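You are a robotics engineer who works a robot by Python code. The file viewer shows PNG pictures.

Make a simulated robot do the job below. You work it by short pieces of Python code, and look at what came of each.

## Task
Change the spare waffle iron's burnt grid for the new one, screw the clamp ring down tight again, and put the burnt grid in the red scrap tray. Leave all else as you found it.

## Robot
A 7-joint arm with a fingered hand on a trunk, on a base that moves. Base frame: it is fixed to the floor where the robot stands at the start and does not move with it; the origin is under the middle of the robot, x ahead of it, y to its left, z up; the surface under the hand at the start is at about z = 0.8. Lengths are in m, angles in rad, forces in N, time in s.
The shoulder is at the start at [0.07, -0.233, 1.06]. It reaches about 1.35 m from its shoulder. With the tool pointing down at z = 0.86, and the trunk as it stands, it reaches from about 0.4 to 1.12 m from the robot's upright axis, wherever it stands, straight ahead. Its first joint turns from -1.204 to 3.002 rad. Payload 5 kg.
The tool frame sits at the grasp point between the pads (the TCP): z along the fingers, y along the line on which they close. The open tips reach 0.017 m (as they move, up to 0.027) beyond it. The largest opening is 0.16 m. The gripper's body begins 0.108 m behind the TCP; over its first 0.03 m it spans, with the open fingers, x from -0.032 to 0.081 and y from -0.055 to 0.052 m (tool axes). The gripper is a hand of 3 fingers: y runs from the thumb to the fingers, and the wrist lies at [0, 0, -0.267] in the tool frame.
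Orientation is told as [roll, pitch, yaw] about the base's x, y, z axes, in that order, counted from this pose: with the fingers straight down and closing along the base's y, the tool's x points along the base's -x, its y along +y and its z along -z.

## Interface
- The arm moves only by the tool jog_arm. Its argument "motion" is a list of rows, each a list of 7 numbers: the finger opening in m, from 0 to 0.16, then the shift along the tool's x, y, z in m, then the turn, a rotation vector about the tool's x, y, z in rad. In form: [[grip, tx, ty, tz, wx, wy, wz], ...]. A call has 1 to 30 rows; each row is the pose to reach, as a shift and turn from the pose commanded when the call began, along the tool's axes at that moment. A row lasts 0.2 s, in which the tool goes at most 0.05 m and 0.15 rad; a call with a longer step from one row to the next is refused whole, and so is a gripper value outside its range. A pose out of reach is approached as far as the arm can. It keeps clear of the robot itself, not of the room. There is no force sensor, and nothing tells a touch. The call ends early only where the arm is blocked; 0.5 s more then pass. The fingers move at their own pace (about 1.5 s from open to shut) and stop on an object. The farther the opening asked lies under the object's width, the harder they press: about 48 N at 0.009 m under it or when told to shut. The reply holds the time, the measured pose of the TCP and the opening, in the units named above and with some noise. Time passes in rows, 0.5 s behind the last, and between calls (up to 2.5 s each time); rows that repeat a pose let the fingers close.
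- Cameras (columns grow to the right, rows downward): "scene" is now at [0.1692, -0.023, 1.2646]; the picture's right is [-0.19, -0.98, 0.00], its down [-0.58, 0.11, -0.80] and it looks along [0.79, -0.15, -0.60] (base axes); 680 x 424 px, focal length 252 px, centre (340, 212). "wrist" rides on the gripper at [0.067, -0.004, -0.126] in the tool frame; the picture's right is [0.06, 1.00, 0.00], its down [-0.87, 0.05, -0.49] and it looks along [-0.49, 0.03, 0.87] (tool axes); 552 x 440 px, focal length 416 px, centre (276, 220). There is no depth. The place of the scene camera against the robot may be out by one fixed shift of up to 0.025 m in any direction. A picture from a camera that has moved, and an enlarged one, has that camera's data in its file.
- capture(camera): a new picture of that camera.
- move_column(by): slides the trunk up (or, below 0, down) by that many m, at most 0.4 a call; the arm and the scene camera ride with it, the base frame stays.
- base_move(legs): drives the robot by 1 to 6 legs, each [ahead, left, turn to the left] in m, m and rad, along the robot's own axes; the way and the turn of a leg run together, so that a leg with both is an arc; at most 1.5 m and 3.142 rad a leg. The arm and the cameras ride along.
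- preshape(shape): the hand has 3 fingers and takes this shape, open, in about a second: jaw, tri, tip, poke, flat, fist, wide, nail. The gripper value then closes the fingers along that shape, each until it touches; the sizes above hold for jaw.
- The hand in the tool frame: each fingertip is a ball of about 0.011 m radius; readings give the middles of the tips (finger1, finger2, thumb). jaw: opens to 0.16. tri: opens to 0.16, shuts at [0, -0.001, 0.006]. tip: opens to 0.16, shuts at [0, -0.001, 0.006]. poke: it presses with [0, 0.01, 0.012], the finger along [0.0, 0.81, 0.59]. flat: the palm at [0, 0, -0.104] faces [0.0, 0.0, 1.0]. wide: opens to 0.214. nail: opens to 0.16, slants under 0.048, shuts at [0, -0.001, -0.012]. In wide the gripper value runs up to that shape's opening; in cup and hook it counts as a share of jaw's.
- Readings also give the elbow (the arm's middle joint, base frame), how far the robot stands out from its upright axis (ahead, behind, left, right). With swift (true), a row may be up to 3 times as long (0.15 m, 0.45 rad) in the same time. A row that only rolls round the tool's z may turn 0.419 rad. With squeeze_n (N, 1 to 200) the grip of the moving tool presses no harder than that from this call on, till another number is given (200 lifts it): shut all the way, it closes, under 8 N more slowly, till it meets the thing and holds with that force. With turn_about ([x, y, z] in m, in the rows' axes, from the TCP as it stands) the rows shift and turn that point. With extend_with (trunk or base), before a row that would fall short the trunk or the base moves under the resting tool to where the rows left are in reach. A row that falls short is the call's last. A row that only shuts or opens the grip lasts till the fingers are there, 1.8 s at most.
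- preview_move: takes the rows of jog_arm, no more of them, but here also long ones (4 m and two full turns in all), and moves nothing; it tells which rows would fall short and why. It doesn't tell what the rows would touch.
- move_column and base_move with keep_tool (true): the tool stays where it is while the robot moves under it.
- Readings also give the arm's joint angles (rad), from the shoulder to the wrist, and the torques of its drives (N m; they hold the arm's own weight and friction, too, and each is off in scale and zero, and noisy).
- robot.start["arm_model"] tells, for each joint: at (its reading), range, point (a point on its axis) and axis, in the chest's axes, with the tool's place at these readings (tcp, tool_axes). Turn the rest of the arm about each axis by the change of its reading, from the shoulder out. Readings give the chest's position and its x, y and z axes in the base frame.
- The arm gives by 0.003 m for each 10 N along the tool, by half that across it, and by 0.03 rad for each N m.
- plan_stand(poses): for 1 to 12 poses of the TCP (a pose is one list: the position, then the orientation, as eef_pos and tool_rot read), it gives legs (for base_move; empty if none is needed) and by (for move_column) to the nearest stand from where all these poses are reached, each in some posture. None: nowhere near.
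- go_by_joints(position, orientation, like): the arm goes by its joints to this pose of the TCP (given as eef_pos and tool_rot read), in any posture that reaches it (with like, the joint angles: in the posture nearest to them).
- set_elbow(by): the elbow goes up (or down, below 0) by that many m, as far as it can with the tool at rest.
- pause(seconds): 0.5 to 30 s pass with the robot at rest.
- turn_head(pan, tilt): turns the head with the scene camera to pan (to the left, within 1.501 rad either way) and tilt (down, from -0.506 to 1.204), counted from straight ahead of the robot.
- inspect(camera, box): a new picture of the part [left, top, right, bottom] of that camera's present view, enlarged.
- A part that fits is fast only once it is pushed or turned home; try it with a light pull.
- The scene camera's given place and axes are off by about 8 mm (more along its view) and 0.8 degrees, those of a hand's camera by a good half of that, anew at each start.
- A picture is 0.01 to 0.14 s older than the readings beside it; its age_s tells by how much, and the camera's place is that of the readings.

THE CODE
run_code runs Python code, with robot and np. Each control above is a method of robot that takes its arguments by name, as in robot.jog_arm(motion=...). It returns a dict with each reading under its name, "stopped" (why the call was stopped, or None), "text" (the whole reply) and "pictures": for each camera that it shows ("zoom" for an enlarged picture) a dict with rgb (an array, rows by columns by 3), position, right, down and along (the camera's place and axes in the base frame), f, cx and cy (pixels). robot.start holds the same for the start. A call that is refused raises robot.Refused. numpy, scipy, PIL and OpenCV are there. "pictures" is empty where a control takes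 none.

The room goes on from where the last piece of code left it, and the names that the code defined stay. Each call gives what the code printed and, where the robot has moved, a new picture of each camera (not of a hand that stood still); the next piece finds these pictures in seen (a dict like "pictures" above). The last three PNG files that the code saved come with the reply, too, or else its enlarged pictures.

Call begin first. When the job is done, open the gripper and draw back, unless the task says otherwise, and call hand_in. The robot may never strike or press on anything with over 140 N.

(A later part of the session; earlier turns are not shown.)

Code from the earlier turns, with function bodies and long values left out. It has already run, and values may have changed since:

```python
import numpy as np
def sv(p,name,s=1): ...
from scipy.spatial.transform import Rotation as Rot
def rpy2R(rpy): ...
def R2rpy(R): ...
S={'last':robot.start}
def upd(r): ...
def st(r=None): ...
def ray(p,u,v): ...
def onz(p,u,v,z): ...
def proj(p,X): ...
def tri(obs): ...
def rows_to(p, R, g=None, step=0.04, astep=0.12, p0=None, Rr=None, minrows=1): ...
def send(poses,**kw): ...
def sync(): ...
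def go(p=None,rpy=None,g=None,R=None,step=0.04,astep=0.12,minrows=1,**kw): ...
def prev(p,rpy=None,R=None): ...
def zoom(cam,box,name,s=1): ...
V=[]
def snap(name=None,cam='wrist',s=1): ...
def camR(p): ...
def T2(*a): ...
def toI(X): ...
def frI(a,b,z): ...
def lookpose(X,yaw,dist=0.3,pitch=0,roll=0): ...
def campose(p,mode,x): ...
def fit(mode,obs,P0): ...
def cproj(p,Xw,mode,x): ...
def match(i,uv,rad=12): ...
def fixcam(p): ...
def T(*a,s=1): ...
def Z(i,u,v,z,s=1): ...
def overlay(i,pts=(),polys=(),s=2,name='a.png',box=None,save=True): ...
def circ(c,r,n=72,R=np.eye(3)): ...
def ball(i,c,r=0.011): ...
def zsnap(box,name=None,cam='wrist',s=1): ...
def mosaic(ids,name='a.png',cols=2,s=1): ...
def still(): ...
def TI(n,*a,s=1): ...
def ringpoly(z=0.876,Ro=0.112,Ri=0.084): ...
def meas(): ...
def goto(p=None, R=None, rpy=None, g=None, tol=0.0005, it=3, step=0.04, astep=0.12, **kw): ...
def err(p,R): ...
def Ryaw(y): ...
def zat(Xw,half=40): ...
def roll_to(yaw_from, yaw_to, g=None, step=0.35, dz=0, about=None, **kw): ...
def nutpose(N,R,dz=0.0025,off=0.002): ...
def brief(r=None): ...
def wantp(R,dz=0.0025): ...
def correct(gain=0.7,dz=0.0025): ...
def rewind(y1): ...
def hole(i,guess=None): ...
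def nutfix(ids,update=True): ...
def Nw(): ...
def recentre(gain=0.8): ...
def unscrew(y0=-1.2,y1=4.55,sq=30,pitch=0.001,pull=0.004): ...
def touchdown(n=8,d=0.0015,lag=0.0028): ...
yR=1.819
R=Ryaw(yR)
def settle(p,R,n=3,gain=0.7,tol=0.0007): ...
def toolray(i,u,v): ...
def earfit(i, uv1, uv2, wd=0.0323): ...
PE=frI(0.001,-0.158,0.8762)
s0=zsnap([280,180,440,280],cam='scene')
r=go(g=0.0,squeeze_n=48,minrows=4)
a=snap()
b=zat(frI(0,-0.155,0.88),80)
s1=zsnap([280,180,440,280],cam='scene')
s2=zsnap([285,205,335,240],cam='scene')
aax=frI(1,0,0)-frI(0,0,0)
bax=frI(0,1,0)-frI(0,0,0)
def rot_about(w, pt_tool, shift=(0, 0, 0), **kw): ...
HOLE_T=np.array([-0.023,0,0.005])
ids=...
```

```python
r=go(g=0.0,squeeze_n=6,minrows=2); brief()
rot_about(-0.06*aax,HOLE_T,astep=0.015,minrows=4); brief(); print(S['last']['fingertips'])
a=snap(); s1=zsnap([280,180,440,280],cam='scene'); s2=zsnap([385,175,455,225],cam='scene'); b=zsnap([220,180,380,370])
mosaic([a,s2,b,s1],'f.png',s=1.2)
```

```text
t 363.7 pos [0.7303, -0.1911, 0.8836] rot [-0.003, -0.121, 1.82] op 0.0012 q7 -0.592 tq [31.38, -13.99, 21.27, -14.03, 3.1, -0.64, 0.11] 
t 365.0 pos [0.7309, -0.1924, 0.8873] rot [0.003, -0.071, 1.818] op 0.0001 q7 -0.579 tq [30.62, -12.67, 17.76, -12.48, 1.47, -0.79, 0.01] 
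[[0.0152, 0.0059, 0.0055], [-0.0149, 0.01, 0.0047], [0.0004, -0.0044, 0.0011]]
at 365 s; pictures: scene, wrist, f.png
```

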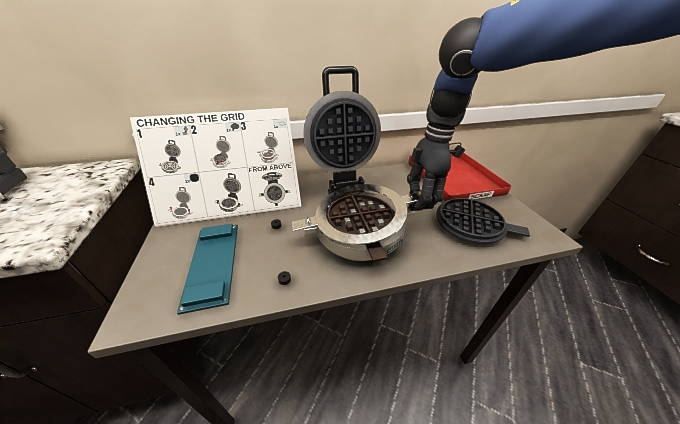

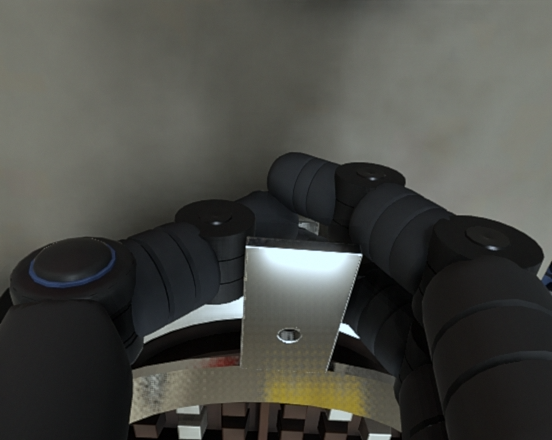

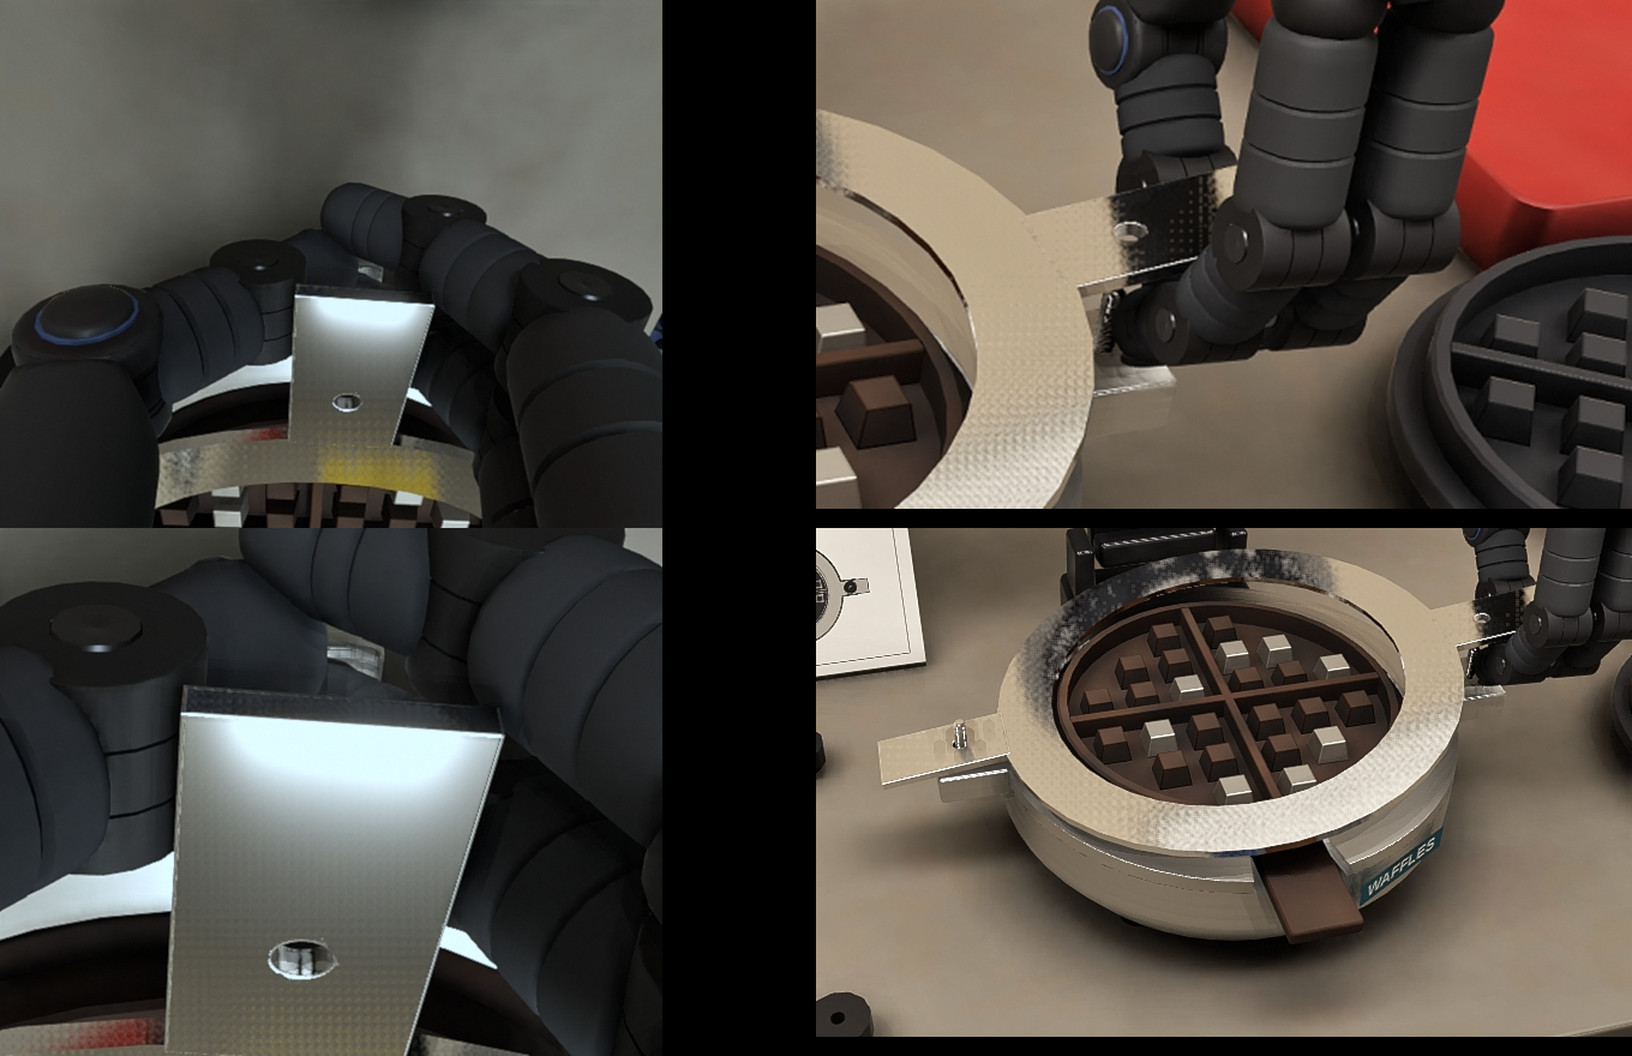

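```python
go(g=0.006,squeeze_n=10); brief()
pm,Rm=meas()
Rn=Rot.from_matrix(R@Rm.T).as_matrix()@S['R']
go(S['p']+(frI(-0.004,-0.158,0.886)-pm),R=Rn,astep=0.02,step=0.002); brief()
ids=[]
for g in [0.010,0.014,0.018,0.022]:
    r=go(g=g,minrows=2); print(r['opening'],r['fingertips']); ids.append(snap())
mosaic(ids,'f.png',cols=2,s=1); s2=zsnap([385,175,455,225],'e.png',cam='scene')
```

```text
t 366.0 pos [0.7307, -0.1911, 0.8857] rot [0.0, -0.069, 1.82] op 0.0051 q7 -0.578 tq [30.89, -13.29, 17.3, -12.96, 0.36, -0.53, -0.09] 
t 367.3 pos [0.7239, -0.193, 0.8868] rot [-0.004, 0.003, 1.818] op 0.0055 q7 -0.546 tq [30.01, -11.99, 15.99, -11.96, -0.36, -0.55, 0.08] 
0.0117 [[0.0145, 0.0121, 0.004], [-0.0145, 0.0134, 0.0054], [-0.0002, -0.009, 0.0007]]
0.0136 [[0.0149, 0.0159, 0.0059], [-0.0149, 0.0167, 0.0062], [0.0, -0.0167, 0.0033]]
0.0182 [[0.0149, 0.0174, 0.006], [-0.0148, 0.0201, 0.0061], [0.0004, -0.0207, 0.0042]]
0.0213 [[0.0146, 0.0199, 0.0053], [-0.015, 0.0227, 0.0065], [-0.0003, -0.0223, 0.0041]]
at 371 s; pictures: scene, wrist, f.png, e.png
```

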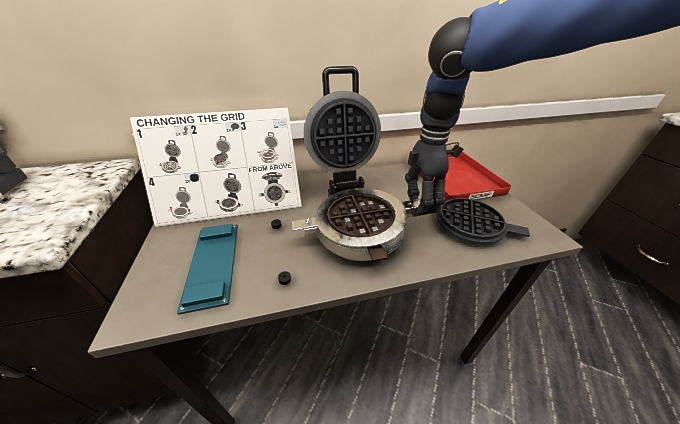

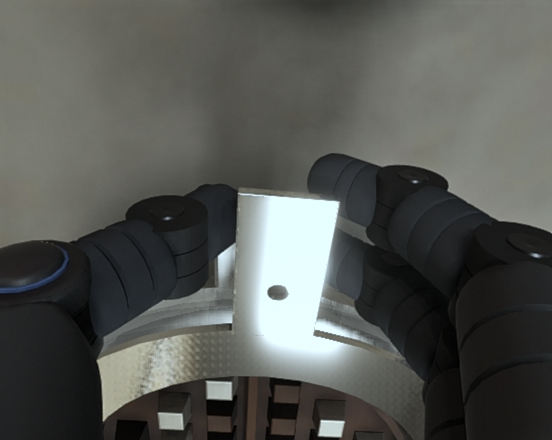

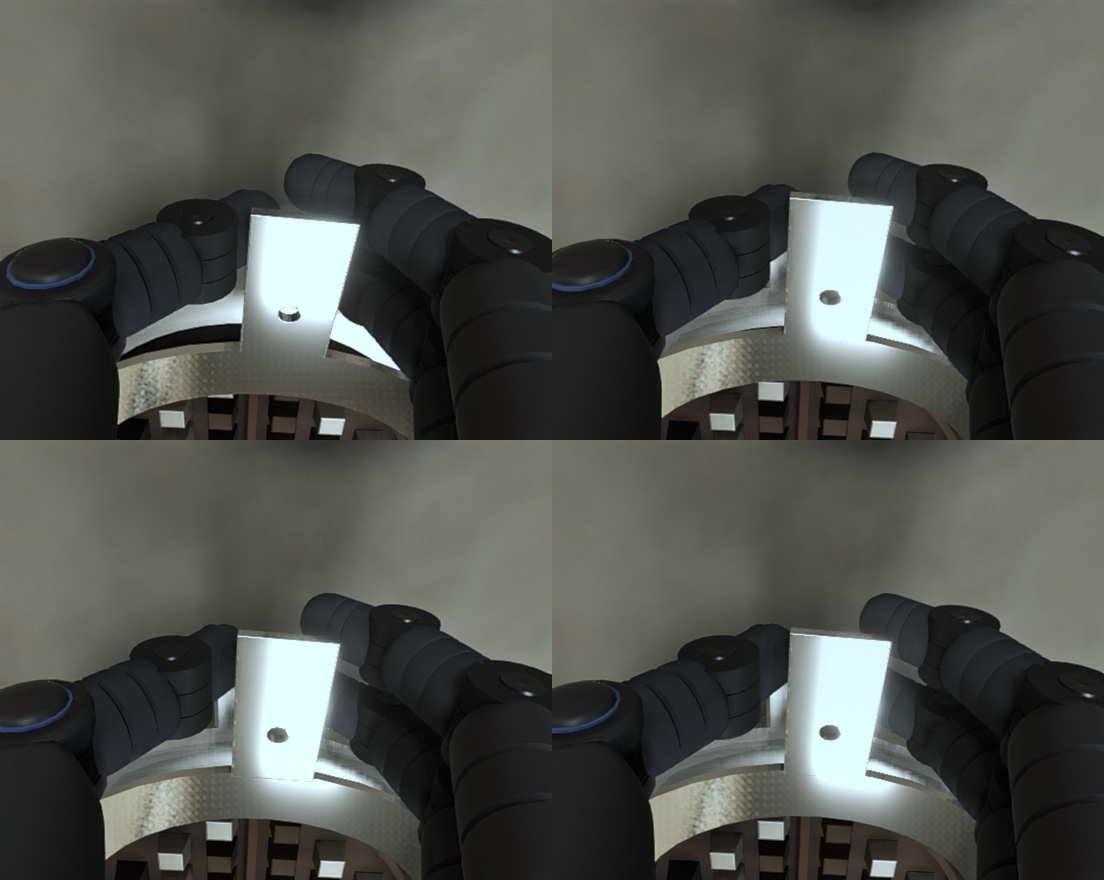

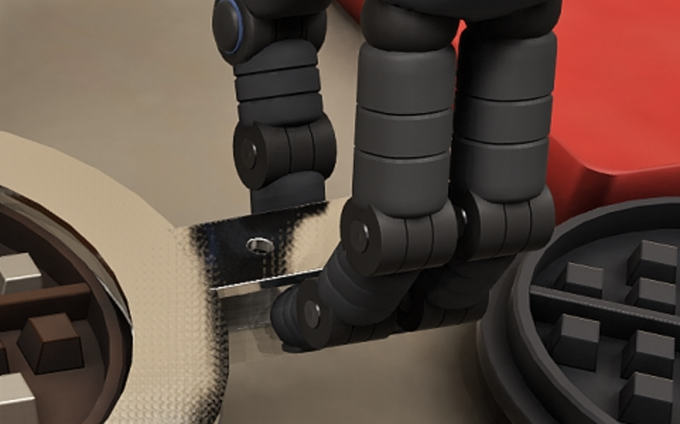

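```python
go(g=0.06,minrows=2); a=snap()
go(S['p']+[0,0,0.03],step=0.01); iP=zat(frI(0,-0.15,0.89),80)
go(S['p']+[0,0,0.08]); iPs=zsnap([280,180,440,280],cam='scene')
# bring the hand close to the scene camera, side-on
R=Ryaw(0.0)
goto([0.50,-0.12,1.06],R,it=1); 
r=upd(robot.preshape(shape='nail')); S['g']=0.16
r=go(g=0.032,minrows=2,squeeze_n=200); print(r['opening'],r['fingertips'])
goto([0.47,-0.03,1.2],rpy2R([0,0.0,0]),it=1); st()
i=snap(cam='scene'); u,v=proj(V[i],meas()[0]); print(u,v)
```

```text
0.0321 [[0.0153, 0.0254, -0.0118], [-0.0158, 0.0264, -0.0117], [0.0, -0.0284, -0.0128]]
t 383.5 pos [0.4694, -0.0307, 1.2043] rot [0.004, -0.001, 0.0] open 0.0322 stop None 
  q [2.684, 0.469, -1.813, 2.126, -1.244, 0.977, 1.703] tq [17.67, -7.37, 9.97, -23.28, -0.21, -0.72, -0.12] elbow [0.3071, -0.4547, 1.5691]
363.03391541347355 131.79142044227848
at 383 s; pictures: scene, wrist, 454_zoom.png, 456_zoom.png
```

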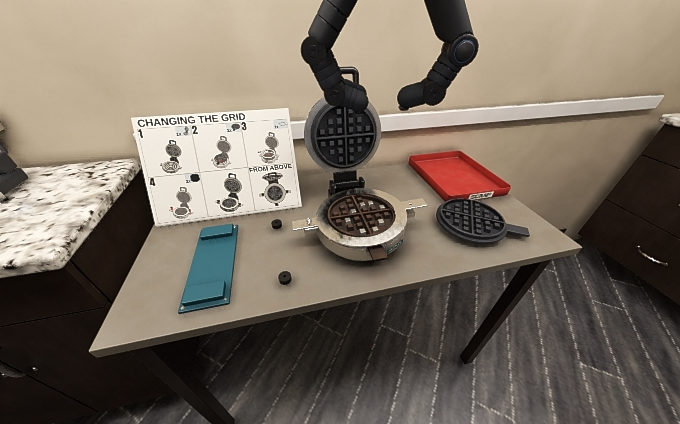

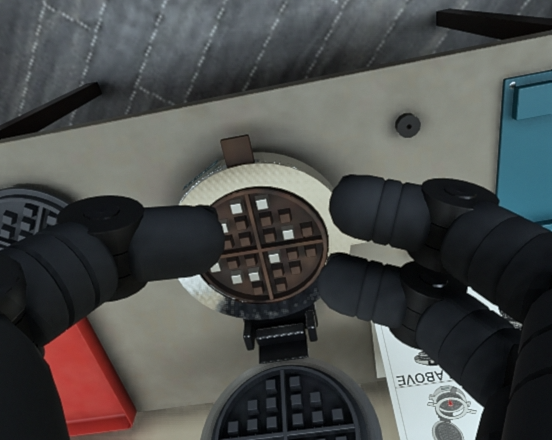

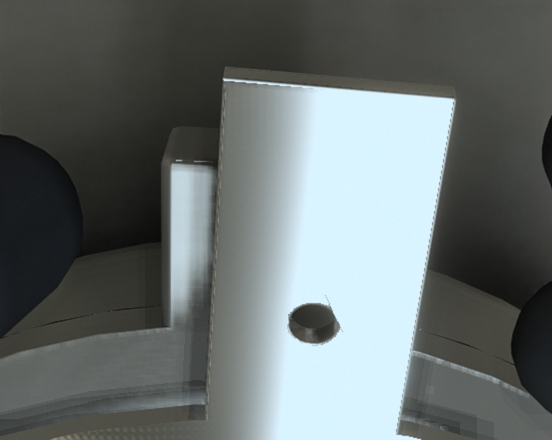

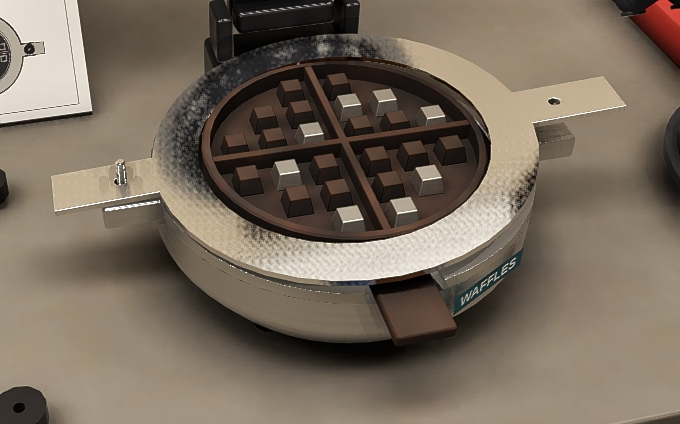

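```python
cp=np.array(V[i]['position']); print(cp)
goto([0.47,0.0,1.22],rpy2R([0,0.26,0.05]),it=1); st()
i=snap(cam='scene'); pm,Rm=meas(); u,v=proj(V[i],pm+Rm@[0,0,-0.012]); print(u,v, Rm.T@(pm-cp)/np.linalg.norm(pm-cp))
u+=20; v-=15
iN=zsnap([int(u-60),int(v-38),int(u+60),int(v+38)],'f.png',cam='scene',s=2)
print(V[iN]['f'], np.dot(pm-cp,V[iN]['along']))
```

```text
[ 0.1688 -0.0036  1.3115]
t 384.6 pos [0.4696, 0.0004, 1.2176] rot [0.003, 0.262, 0.048] open 0.0322 stop None 
  q [2.676, 0.354, -1.93, 1.965, -1.223, 1.23, 1.543] tq [20.26, -3.58, 10.37, -22.59, -0.08, -0.47, 0.08] elbow [0.3271, -0.3948, 1.5819]
336.9252561579298 109.37582817880642 [-0.99862256 -0.03324191  0.04059503]
1407.1 0.29621150000000007
at 385 s; pictures: scene, wrist, f.png
```

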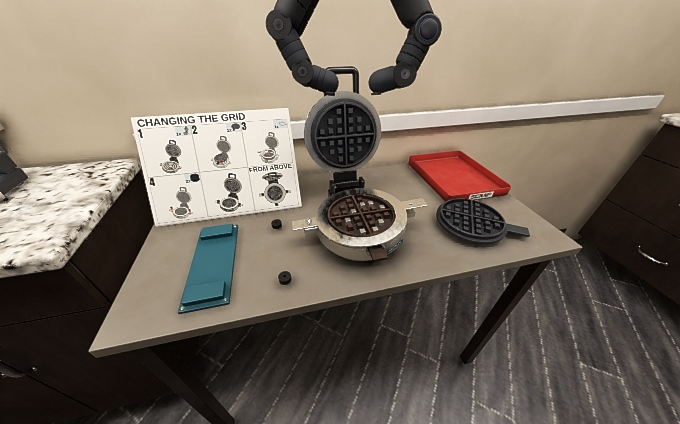

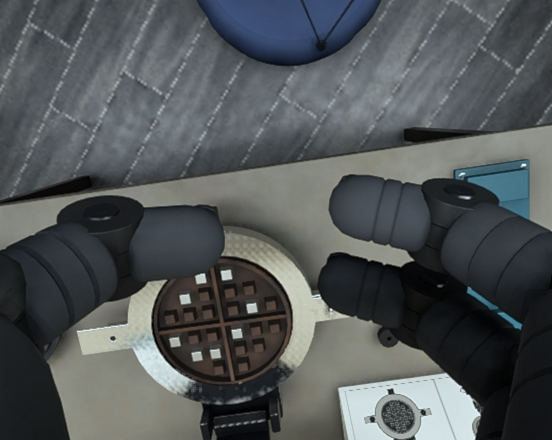

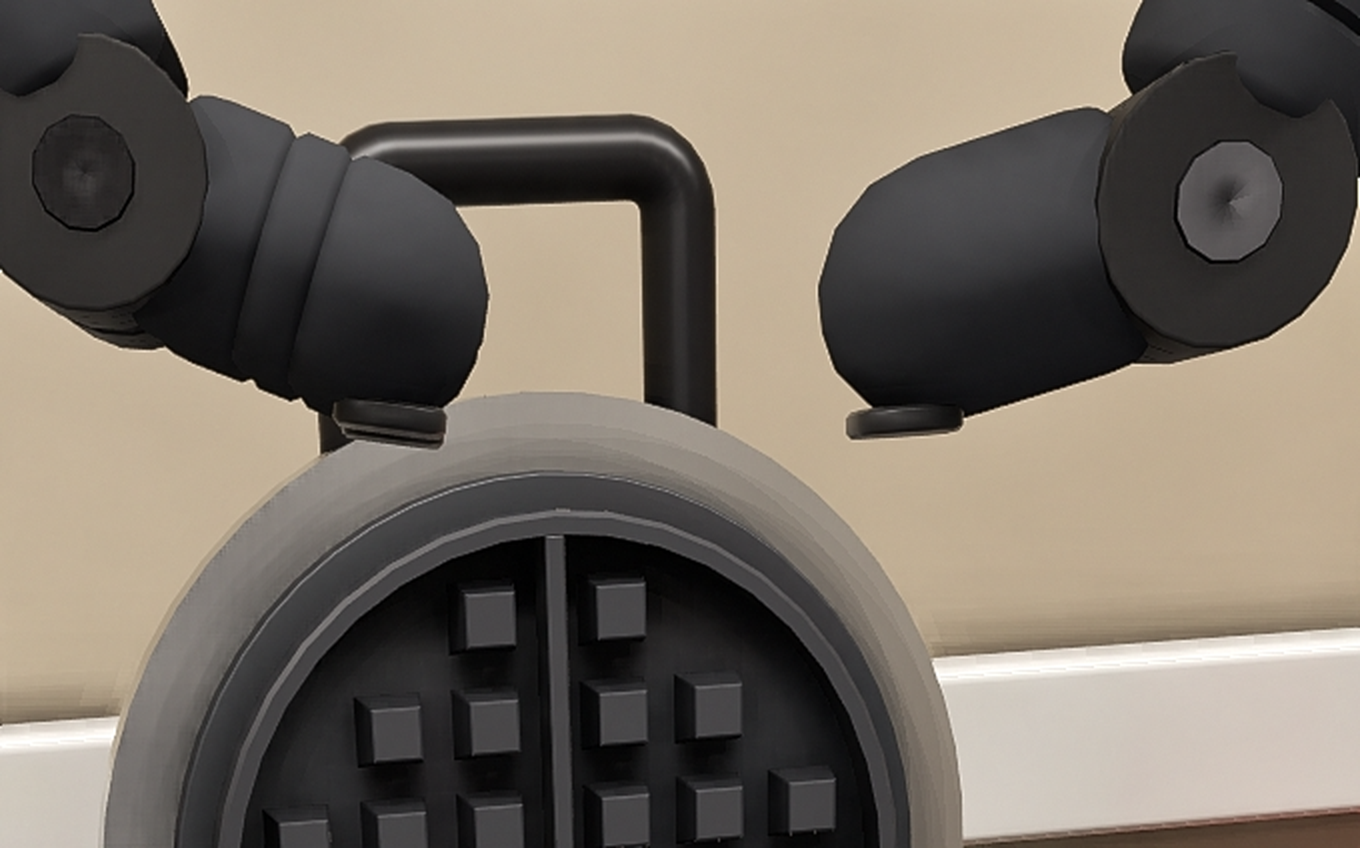

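```python
go(g=0.047,minrows=2)
R=Ryaw(yR)
goto(frI(-0.1,-0.15,1.03),Ryaw(0.9),it=1); goto(frI(-0.008,-0.153,0.97),R,it=1); goto(frI(-0.008,-0.153,0.915),R,it=1,step=0.02); brief(); print(S['last']['fingertips'])
sync(); roll_to(yR,yR-np.pi,step=0.3); brief(); iE2=zat(frI(-0.008,-0.15,0.89),85); sv(V[iE2],'f.png',2)
roll_to(yR-np.pi,yR,step=0.3); brief(); iE3=zat(frI(-0.008,-0.15,0.89),85); sv(V[iE3],'g.png',2)
print(iE2,iE3)
```

```text
t 391.8 pos [0.7205, -0.189, 0.9149] rot [0.0, -0.003, 1.813] op 0.048 q7 -0.538 tq [30.43, -11.68, 16.57, -14.88, -0.14, -0.7, -0.09] 
[[0.0146, 0.0338, -0.0121], [-0.0152, 0.0337, -0.0121], [0.0003, -0.0348, -0.0132]]
t 394.7 pos [0.7207, -0.1884, 0.9139] rot [-0.004, 0.001, -1.326] op 0.048 q7 2.578 tq [30.93, -11.14, 17.99, -13.66, -0.3, -0.76, -0.06] 
t 397.3 pos [0.7203, -0.188, 0.9162] rot [0.001, 0.0, 1.818] op 0.048 q7 -0.543 tq [31.09, -10.66, 16.04, -14.24, -0.4, -0.6, 0.0] 
123 124
at 397 s; pictures: scene, wrist, f.png, g.png
```

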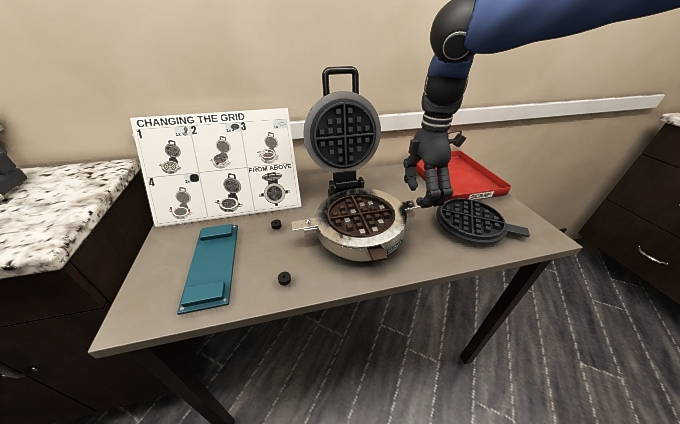

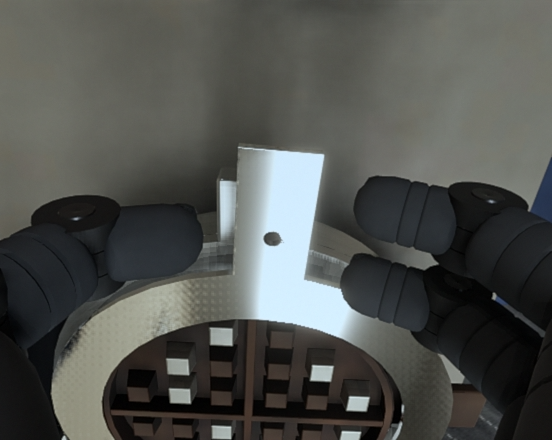

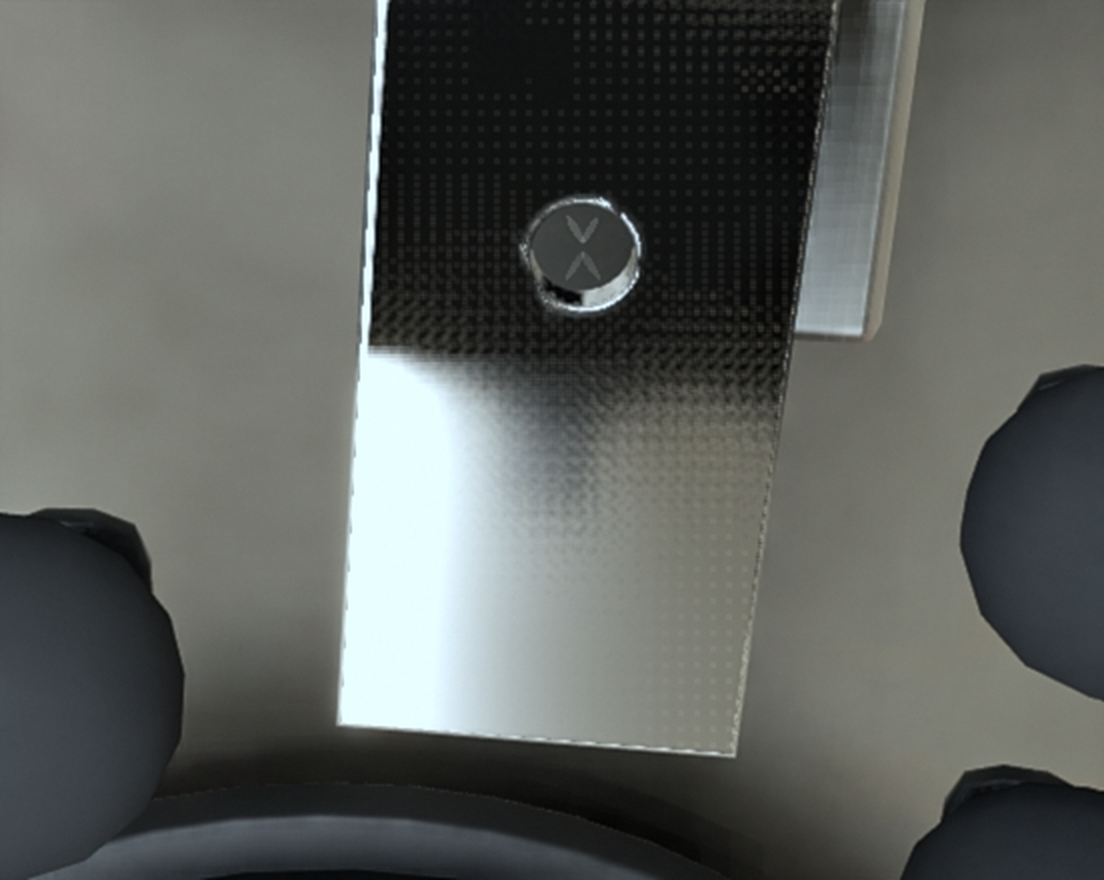

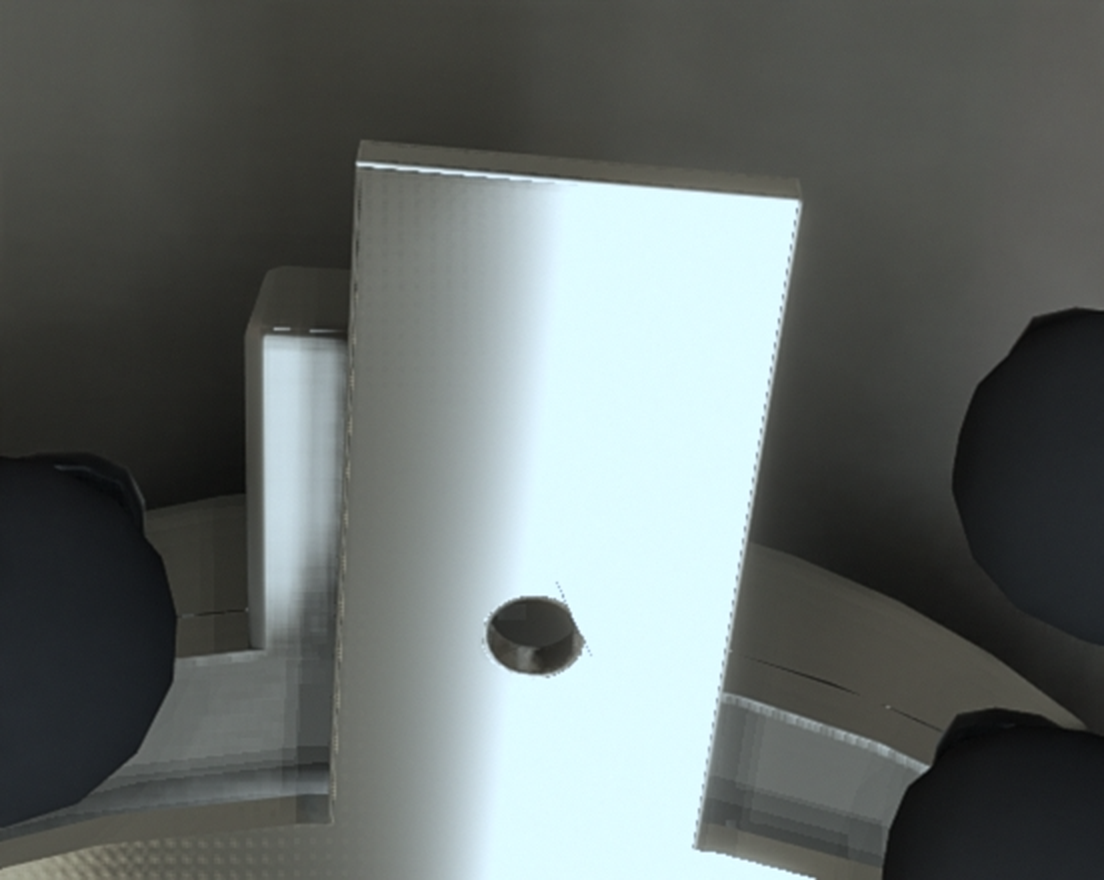

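```python
c1=TI('c1',(124,357,163),(123,736,757),s=2)
c2=TI('c2',(124,801,200),(123,338,724),s=2)
hh=TI('hole',(124,534,636),(123,583,255),s=2)
ee=(c1+c2)/2
print(np.linalg.norm(c1-c2),np.linalg.norm((ee-hh)[:2]),np.arctan2(*(hh-ee)[[1,0]]), np.arctan2(*(c1-c2)[[1,0]])+np.pi/2)
for dz in (0.003,0.004,0.005): print(dz,np.linalg.norm(Z(124,360,141,c1[2]-dz,2)[:2]-c1[:2]))
print('hole dia',np.linalg.norm(Z(123,528,250,hh[2],2)-Z(123,638,255,hh[2],2)))
```

```text
c1 [ 0.7409 -0.2053  0.8955] I: [ 0.0082 -0.1746  0.8955] 1.5
c2 [ 0.709  -0.2124  0.8952] I: [-0.0244 -0.1737  0.8952] 1.6
hole [ 0.7161 -0.169   0.8926] I: [-0.007  -0.1334  0.8926] 1.7
0.03268195220607242 0.04082088926027947 1.789332417614486 1.7897971677777933
0.003 0.0007454751031148663
0.004 0.0004032734503666331
0.005 8.493115964321269e-05
hole dia 0.008115446144315829
at 397 s; pictures: none, as the robot has not moved
```

```python
ux=(ee-hh)/np.linalg.norm(ee-hh)            # outward along the ear
uy=(c2-c1); uy[2]=0; uy-=ux*(uy@ux); uy/=np.linalg.norm(uy)
RE=np.c_[ux,uy,np.cross(ux,uy)]; print(R2rpy(RE))
PE=ee-0.023*ux+RE[:,2]*(0.0045+0.0023); print(PE,toI(PE))
goto(PE+[0,0,0.012],RE,it=1,step=0.01); print(settle(PE+[0,0,0.012],RE,2))
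pm,Rm=meas(); go(S['p']+(PE-pm),step=0.004); print(settle(PE,RE,3))
a=snap()
r=go(g=0.0,squeeze_n=12); r=go(minrows=3); brief(); print(r['fingertips'])
b=zat(PE,85); c=zsnap([385,180,445,220],cam='scene'); s2=zsnap([285,205,335,240],cam='scene')
mosaic([a,c,b,s2],'f.png',s=1.2)
```

```text
[-3.12382394e-05  6.72658328e-02  1.78933242e+00]
[ 0.72007416 -0.18689396  0.88701943] [-0.00746684 -0.15170712  0.88701943]
(array([ 0.0003, -0.0013, -0.0012]), array([-0.003,  0.001, -0.001]))
(array([-0.0004,  0.0002, -0.0011]), array([-0.   , -0.002, -0.001]))
t 405.2 pos [0.7194, -0.1876, 0.8877] rot [-0.004, 0.066, 1.788] op 0.0258 q7 -0.485 tq [28.09, -10.57, 14.03, -13.07, -0.38, -0.89, -0.05] 
[[0.0152, 0.0213, -0.013], [-0.0158, 0.0218, -0.0122], [-0.0004, -0.025, -0.0152]]
at 405 s; pictures: scene, wrist, f.png
```

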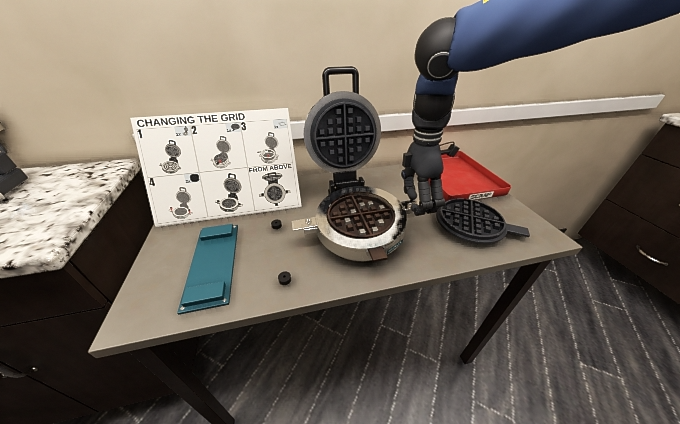

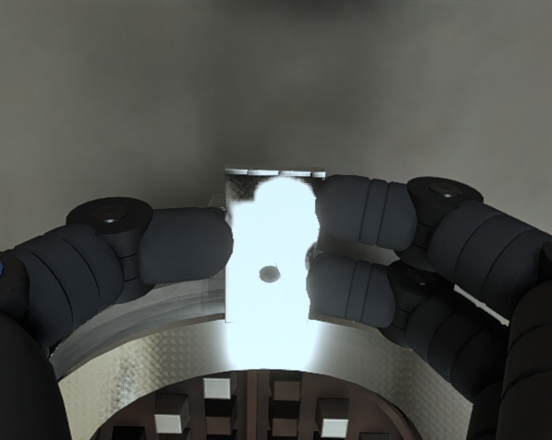

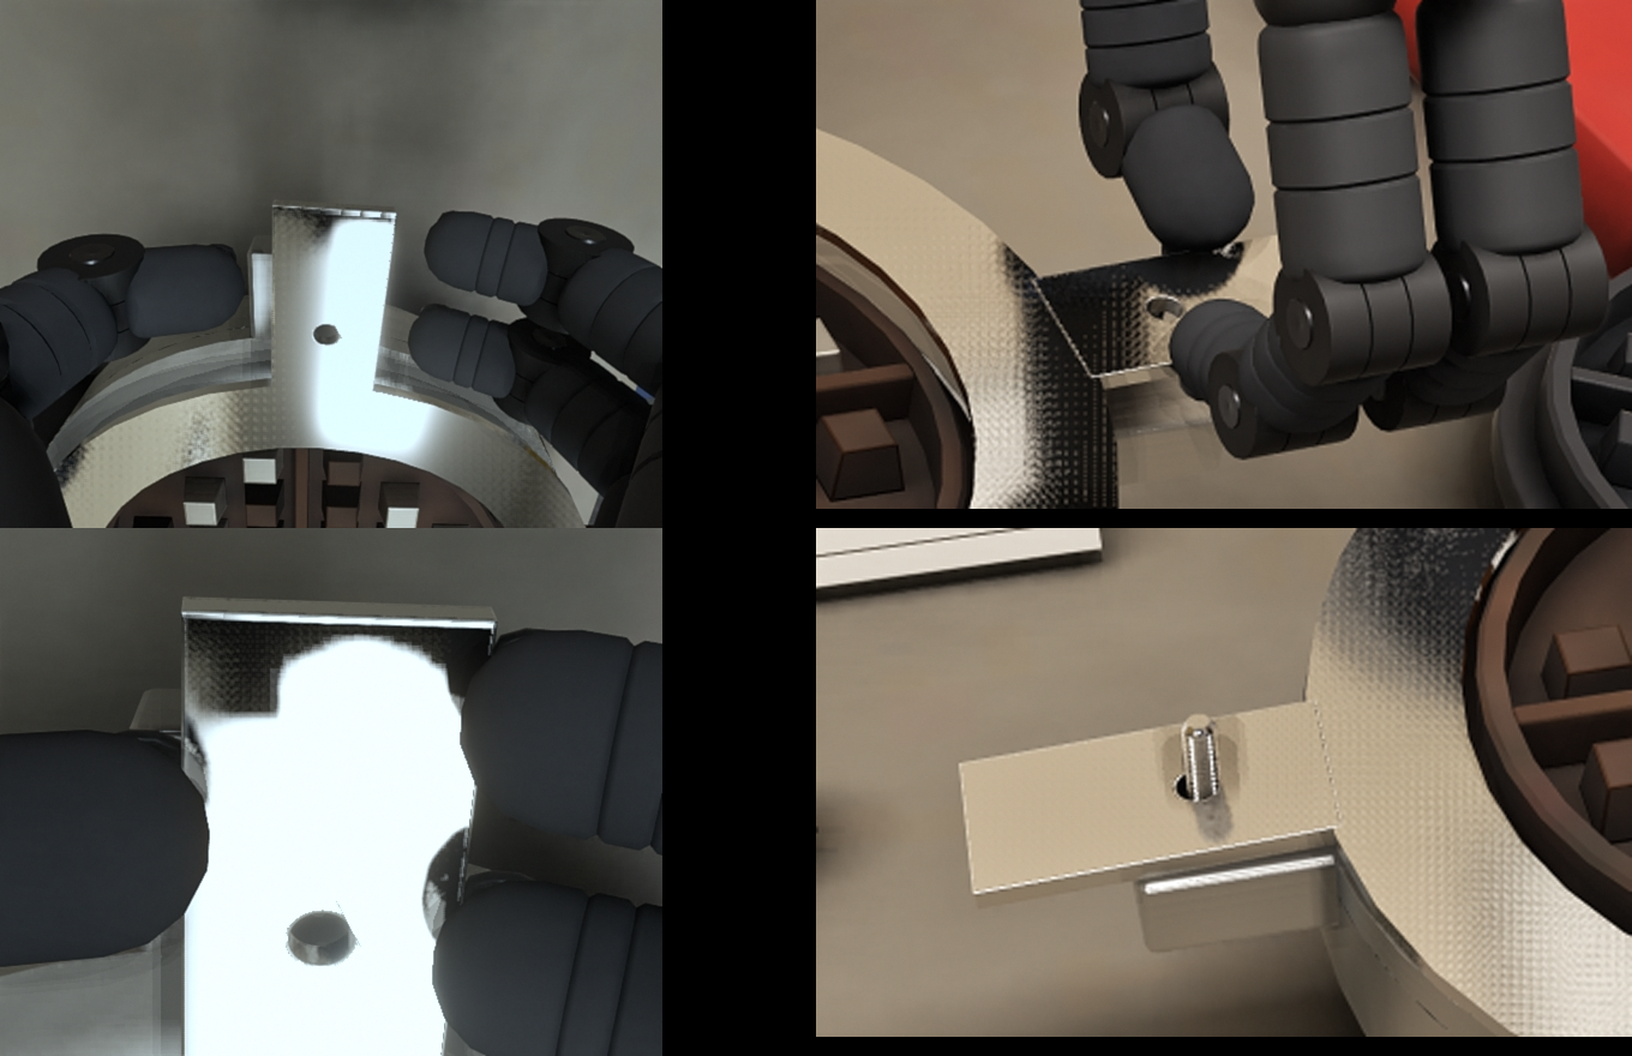

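```python
go(S['p']+[0,0,-0.0015],minrows=2); brief(); print(S['last']['fingertips'])
for sq in (25,45):
    r=go(g=0.0,squeeze_n=sq,minrows=4); brief(); print(r['fingertips'])
a=snap(); b=zat(PE,85); c=zsnap([385,180,445,220],cam='scene'); s2=zsnap([285,205,335,240],cam='scene')
mosaic([a,c,b,s2],'f.png',s=1.2)
```

```text
t 405.7 pos [0.7194, -0.1877, 0.8877] rot [-0.004, 0.066, 1.788] op 0.0258 q7 -0.485 tq [27.93, -11.07, 12.28, -13.53, -1.13, -1.01, -0.08] 
[[0.0152, 0.0213, -0.013], [-0.0144, 0.0221, -0.0132], [-0.0004, -0.025, -0.0152]]
t 406.6 pos [0.7195, -0.1877, 0.8879] rot [-0.004, 0.066, 1.788] op 0.0254 q7 -0.485 tq [28.22, -10.78, 12.9, -12.49, -1.21, -0.84, -0.06] 
[[0.0152, 0.0213, -0.013], [-0.0151, 0.0216, -0.0124], [-0.0003, -0.0249, -0.0136]]
t 407.5 pos [0.7195, -0.1877, 0.8879] rot [-0.005, 0.066, 1.788] op 0.0254 q7 -0.485 tq [27.84, -9.84, 13.97, -12.42, -1.12, -0.86, -0.1] 
[[0.0146, 0.0215, -0.0121], [-0.0151, 0.0216, -0.0124], [-0.0003, -0.0249, -0.0136]]
at 408 s; pictures: scene, wrist, f.png
```

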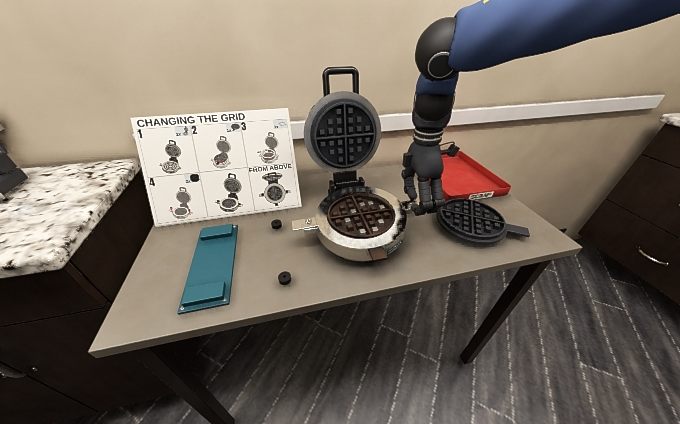

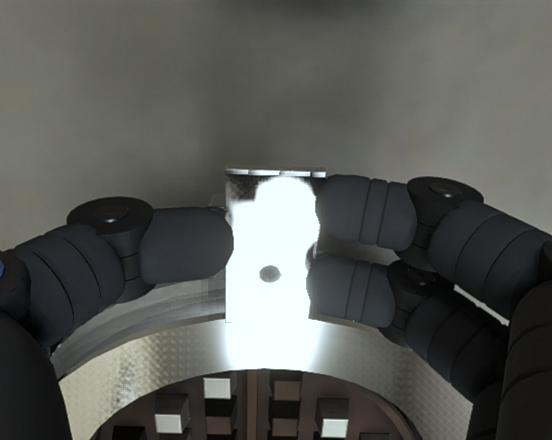

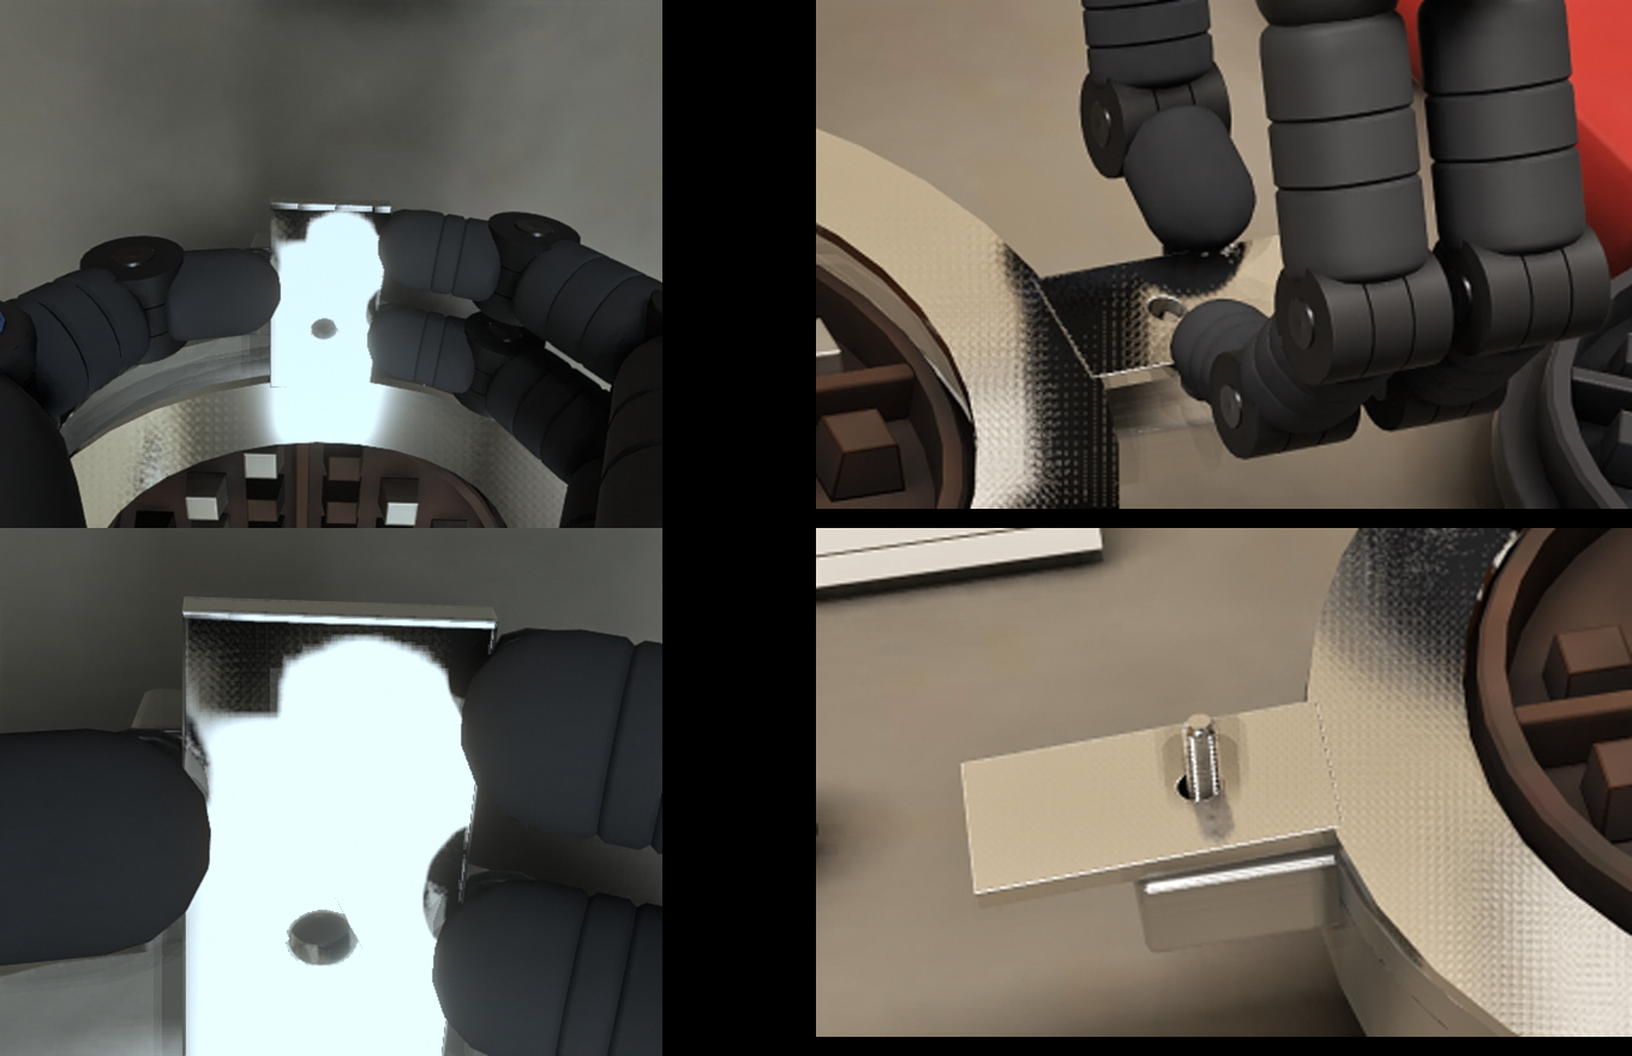

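```python
go(S['p']+[0,0,0.003]-0.002*bax,minrows=3); brief(); 
s1=zsnap([285,205,335,240],cam='scene'); a=zat(PE,85)
go(S['p']+[0,0,0.005],minrows=4); brief(); print(S['last']['fingertips'])
b=zat(PE,85); s2=zsnap([285,205,335,240],cam='scene')
mosaic([a,s1,b,s2],'f.png',s=1)
```

```text
t 408.5 pos [0.7192, -0.1876, 0.8877] rot [-0.004, 0.067, 1.788] op 0.0244 q7 -0.487 tq [29.5, -10.74, 13.95, -13.02, -1.09, -0.71, -0.07] 
t 409.7 pos [0.7185, -0.1891, 0.8926] rot [-0.002, 0.067, 1.788] op 0.023 q7 -0.489 tq [31.2, -11.18, 17.2, -15.01, -1.08, -0.78, 0.09] 
[[0.0156, 0.0209, -0.0121], [-0.0148, 0.0208, -0.0123], [0.0003, -0.026, -0.013]]
at 410 s; pictures: scene, wrist, f.png
```

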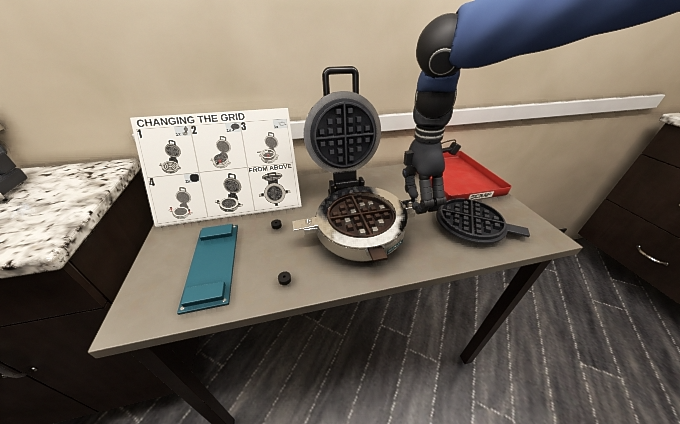

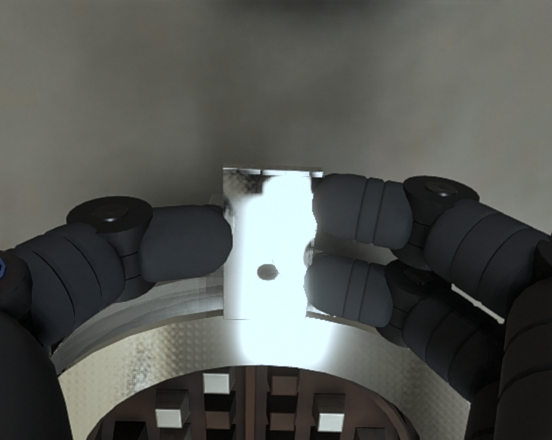

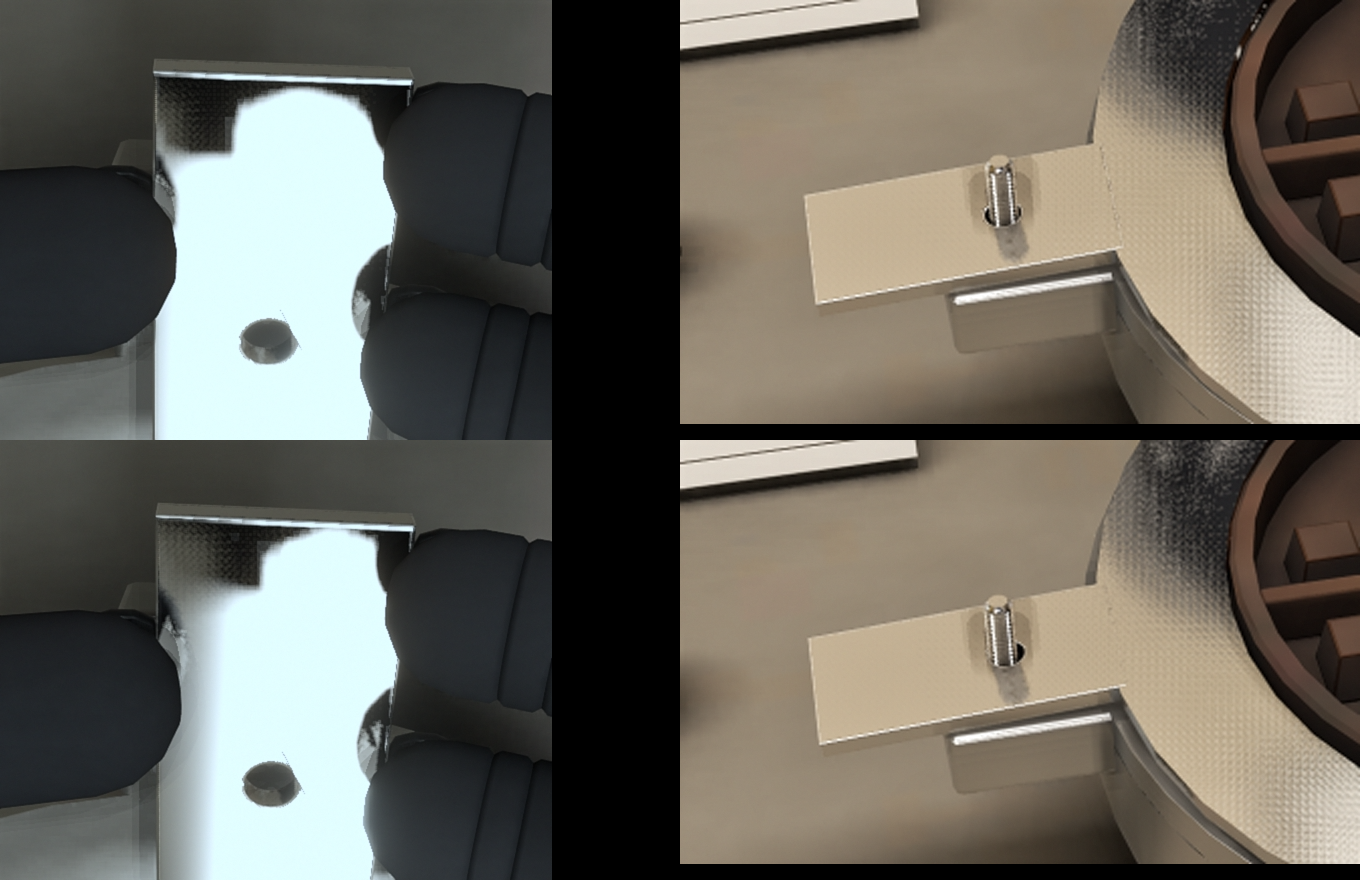

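```python
GP=np.array([0,0,-0.004])
ids=[]
for k in range(2):
    rot_about(0.03*aax,GP,shift=0.001*bax if k==0 else (0,0,0),astep=0.01,minrows=3); brief(); print(S['last']['fingertips'])
    ids+= [zat(PE+[0,0,0.005],85),zsnap([285,205,335,240],cam='scene')]
    if S['last']['opening']<0.015: break
mosaic(ids,'f.png',s=1)
```

```text
t 410.9 pos [0.7182, -0.187, 0.8927] rot [0.002, 0.039, 1.785] op 0.0229 q7 -0.492 tq [30.83, -10.66, 16.95, -14.86, -0.41, -0.87, -0.03] 
[[0.0156, 0.0209, -0.0121], [-0.0148, 0.0208, -0.0123], [0.0003, -0.026, -0.013]]
t 412.1 pos [0.7181, -0.1867, 0.893] rot [0.001, 0.011, 1.785] op 0.0229 q7 -0.497 tq [32.35, -10.97, 16.66, -15.44, -0.4, -0.53, -0.11] 
[[0.0156, 0.0209, -0.0121], [-0.0148, 0.0208, -0.0123], [0.0003, -0.026, -0.013]]
at 412 s; pictures: scene, wrist, f.png
```

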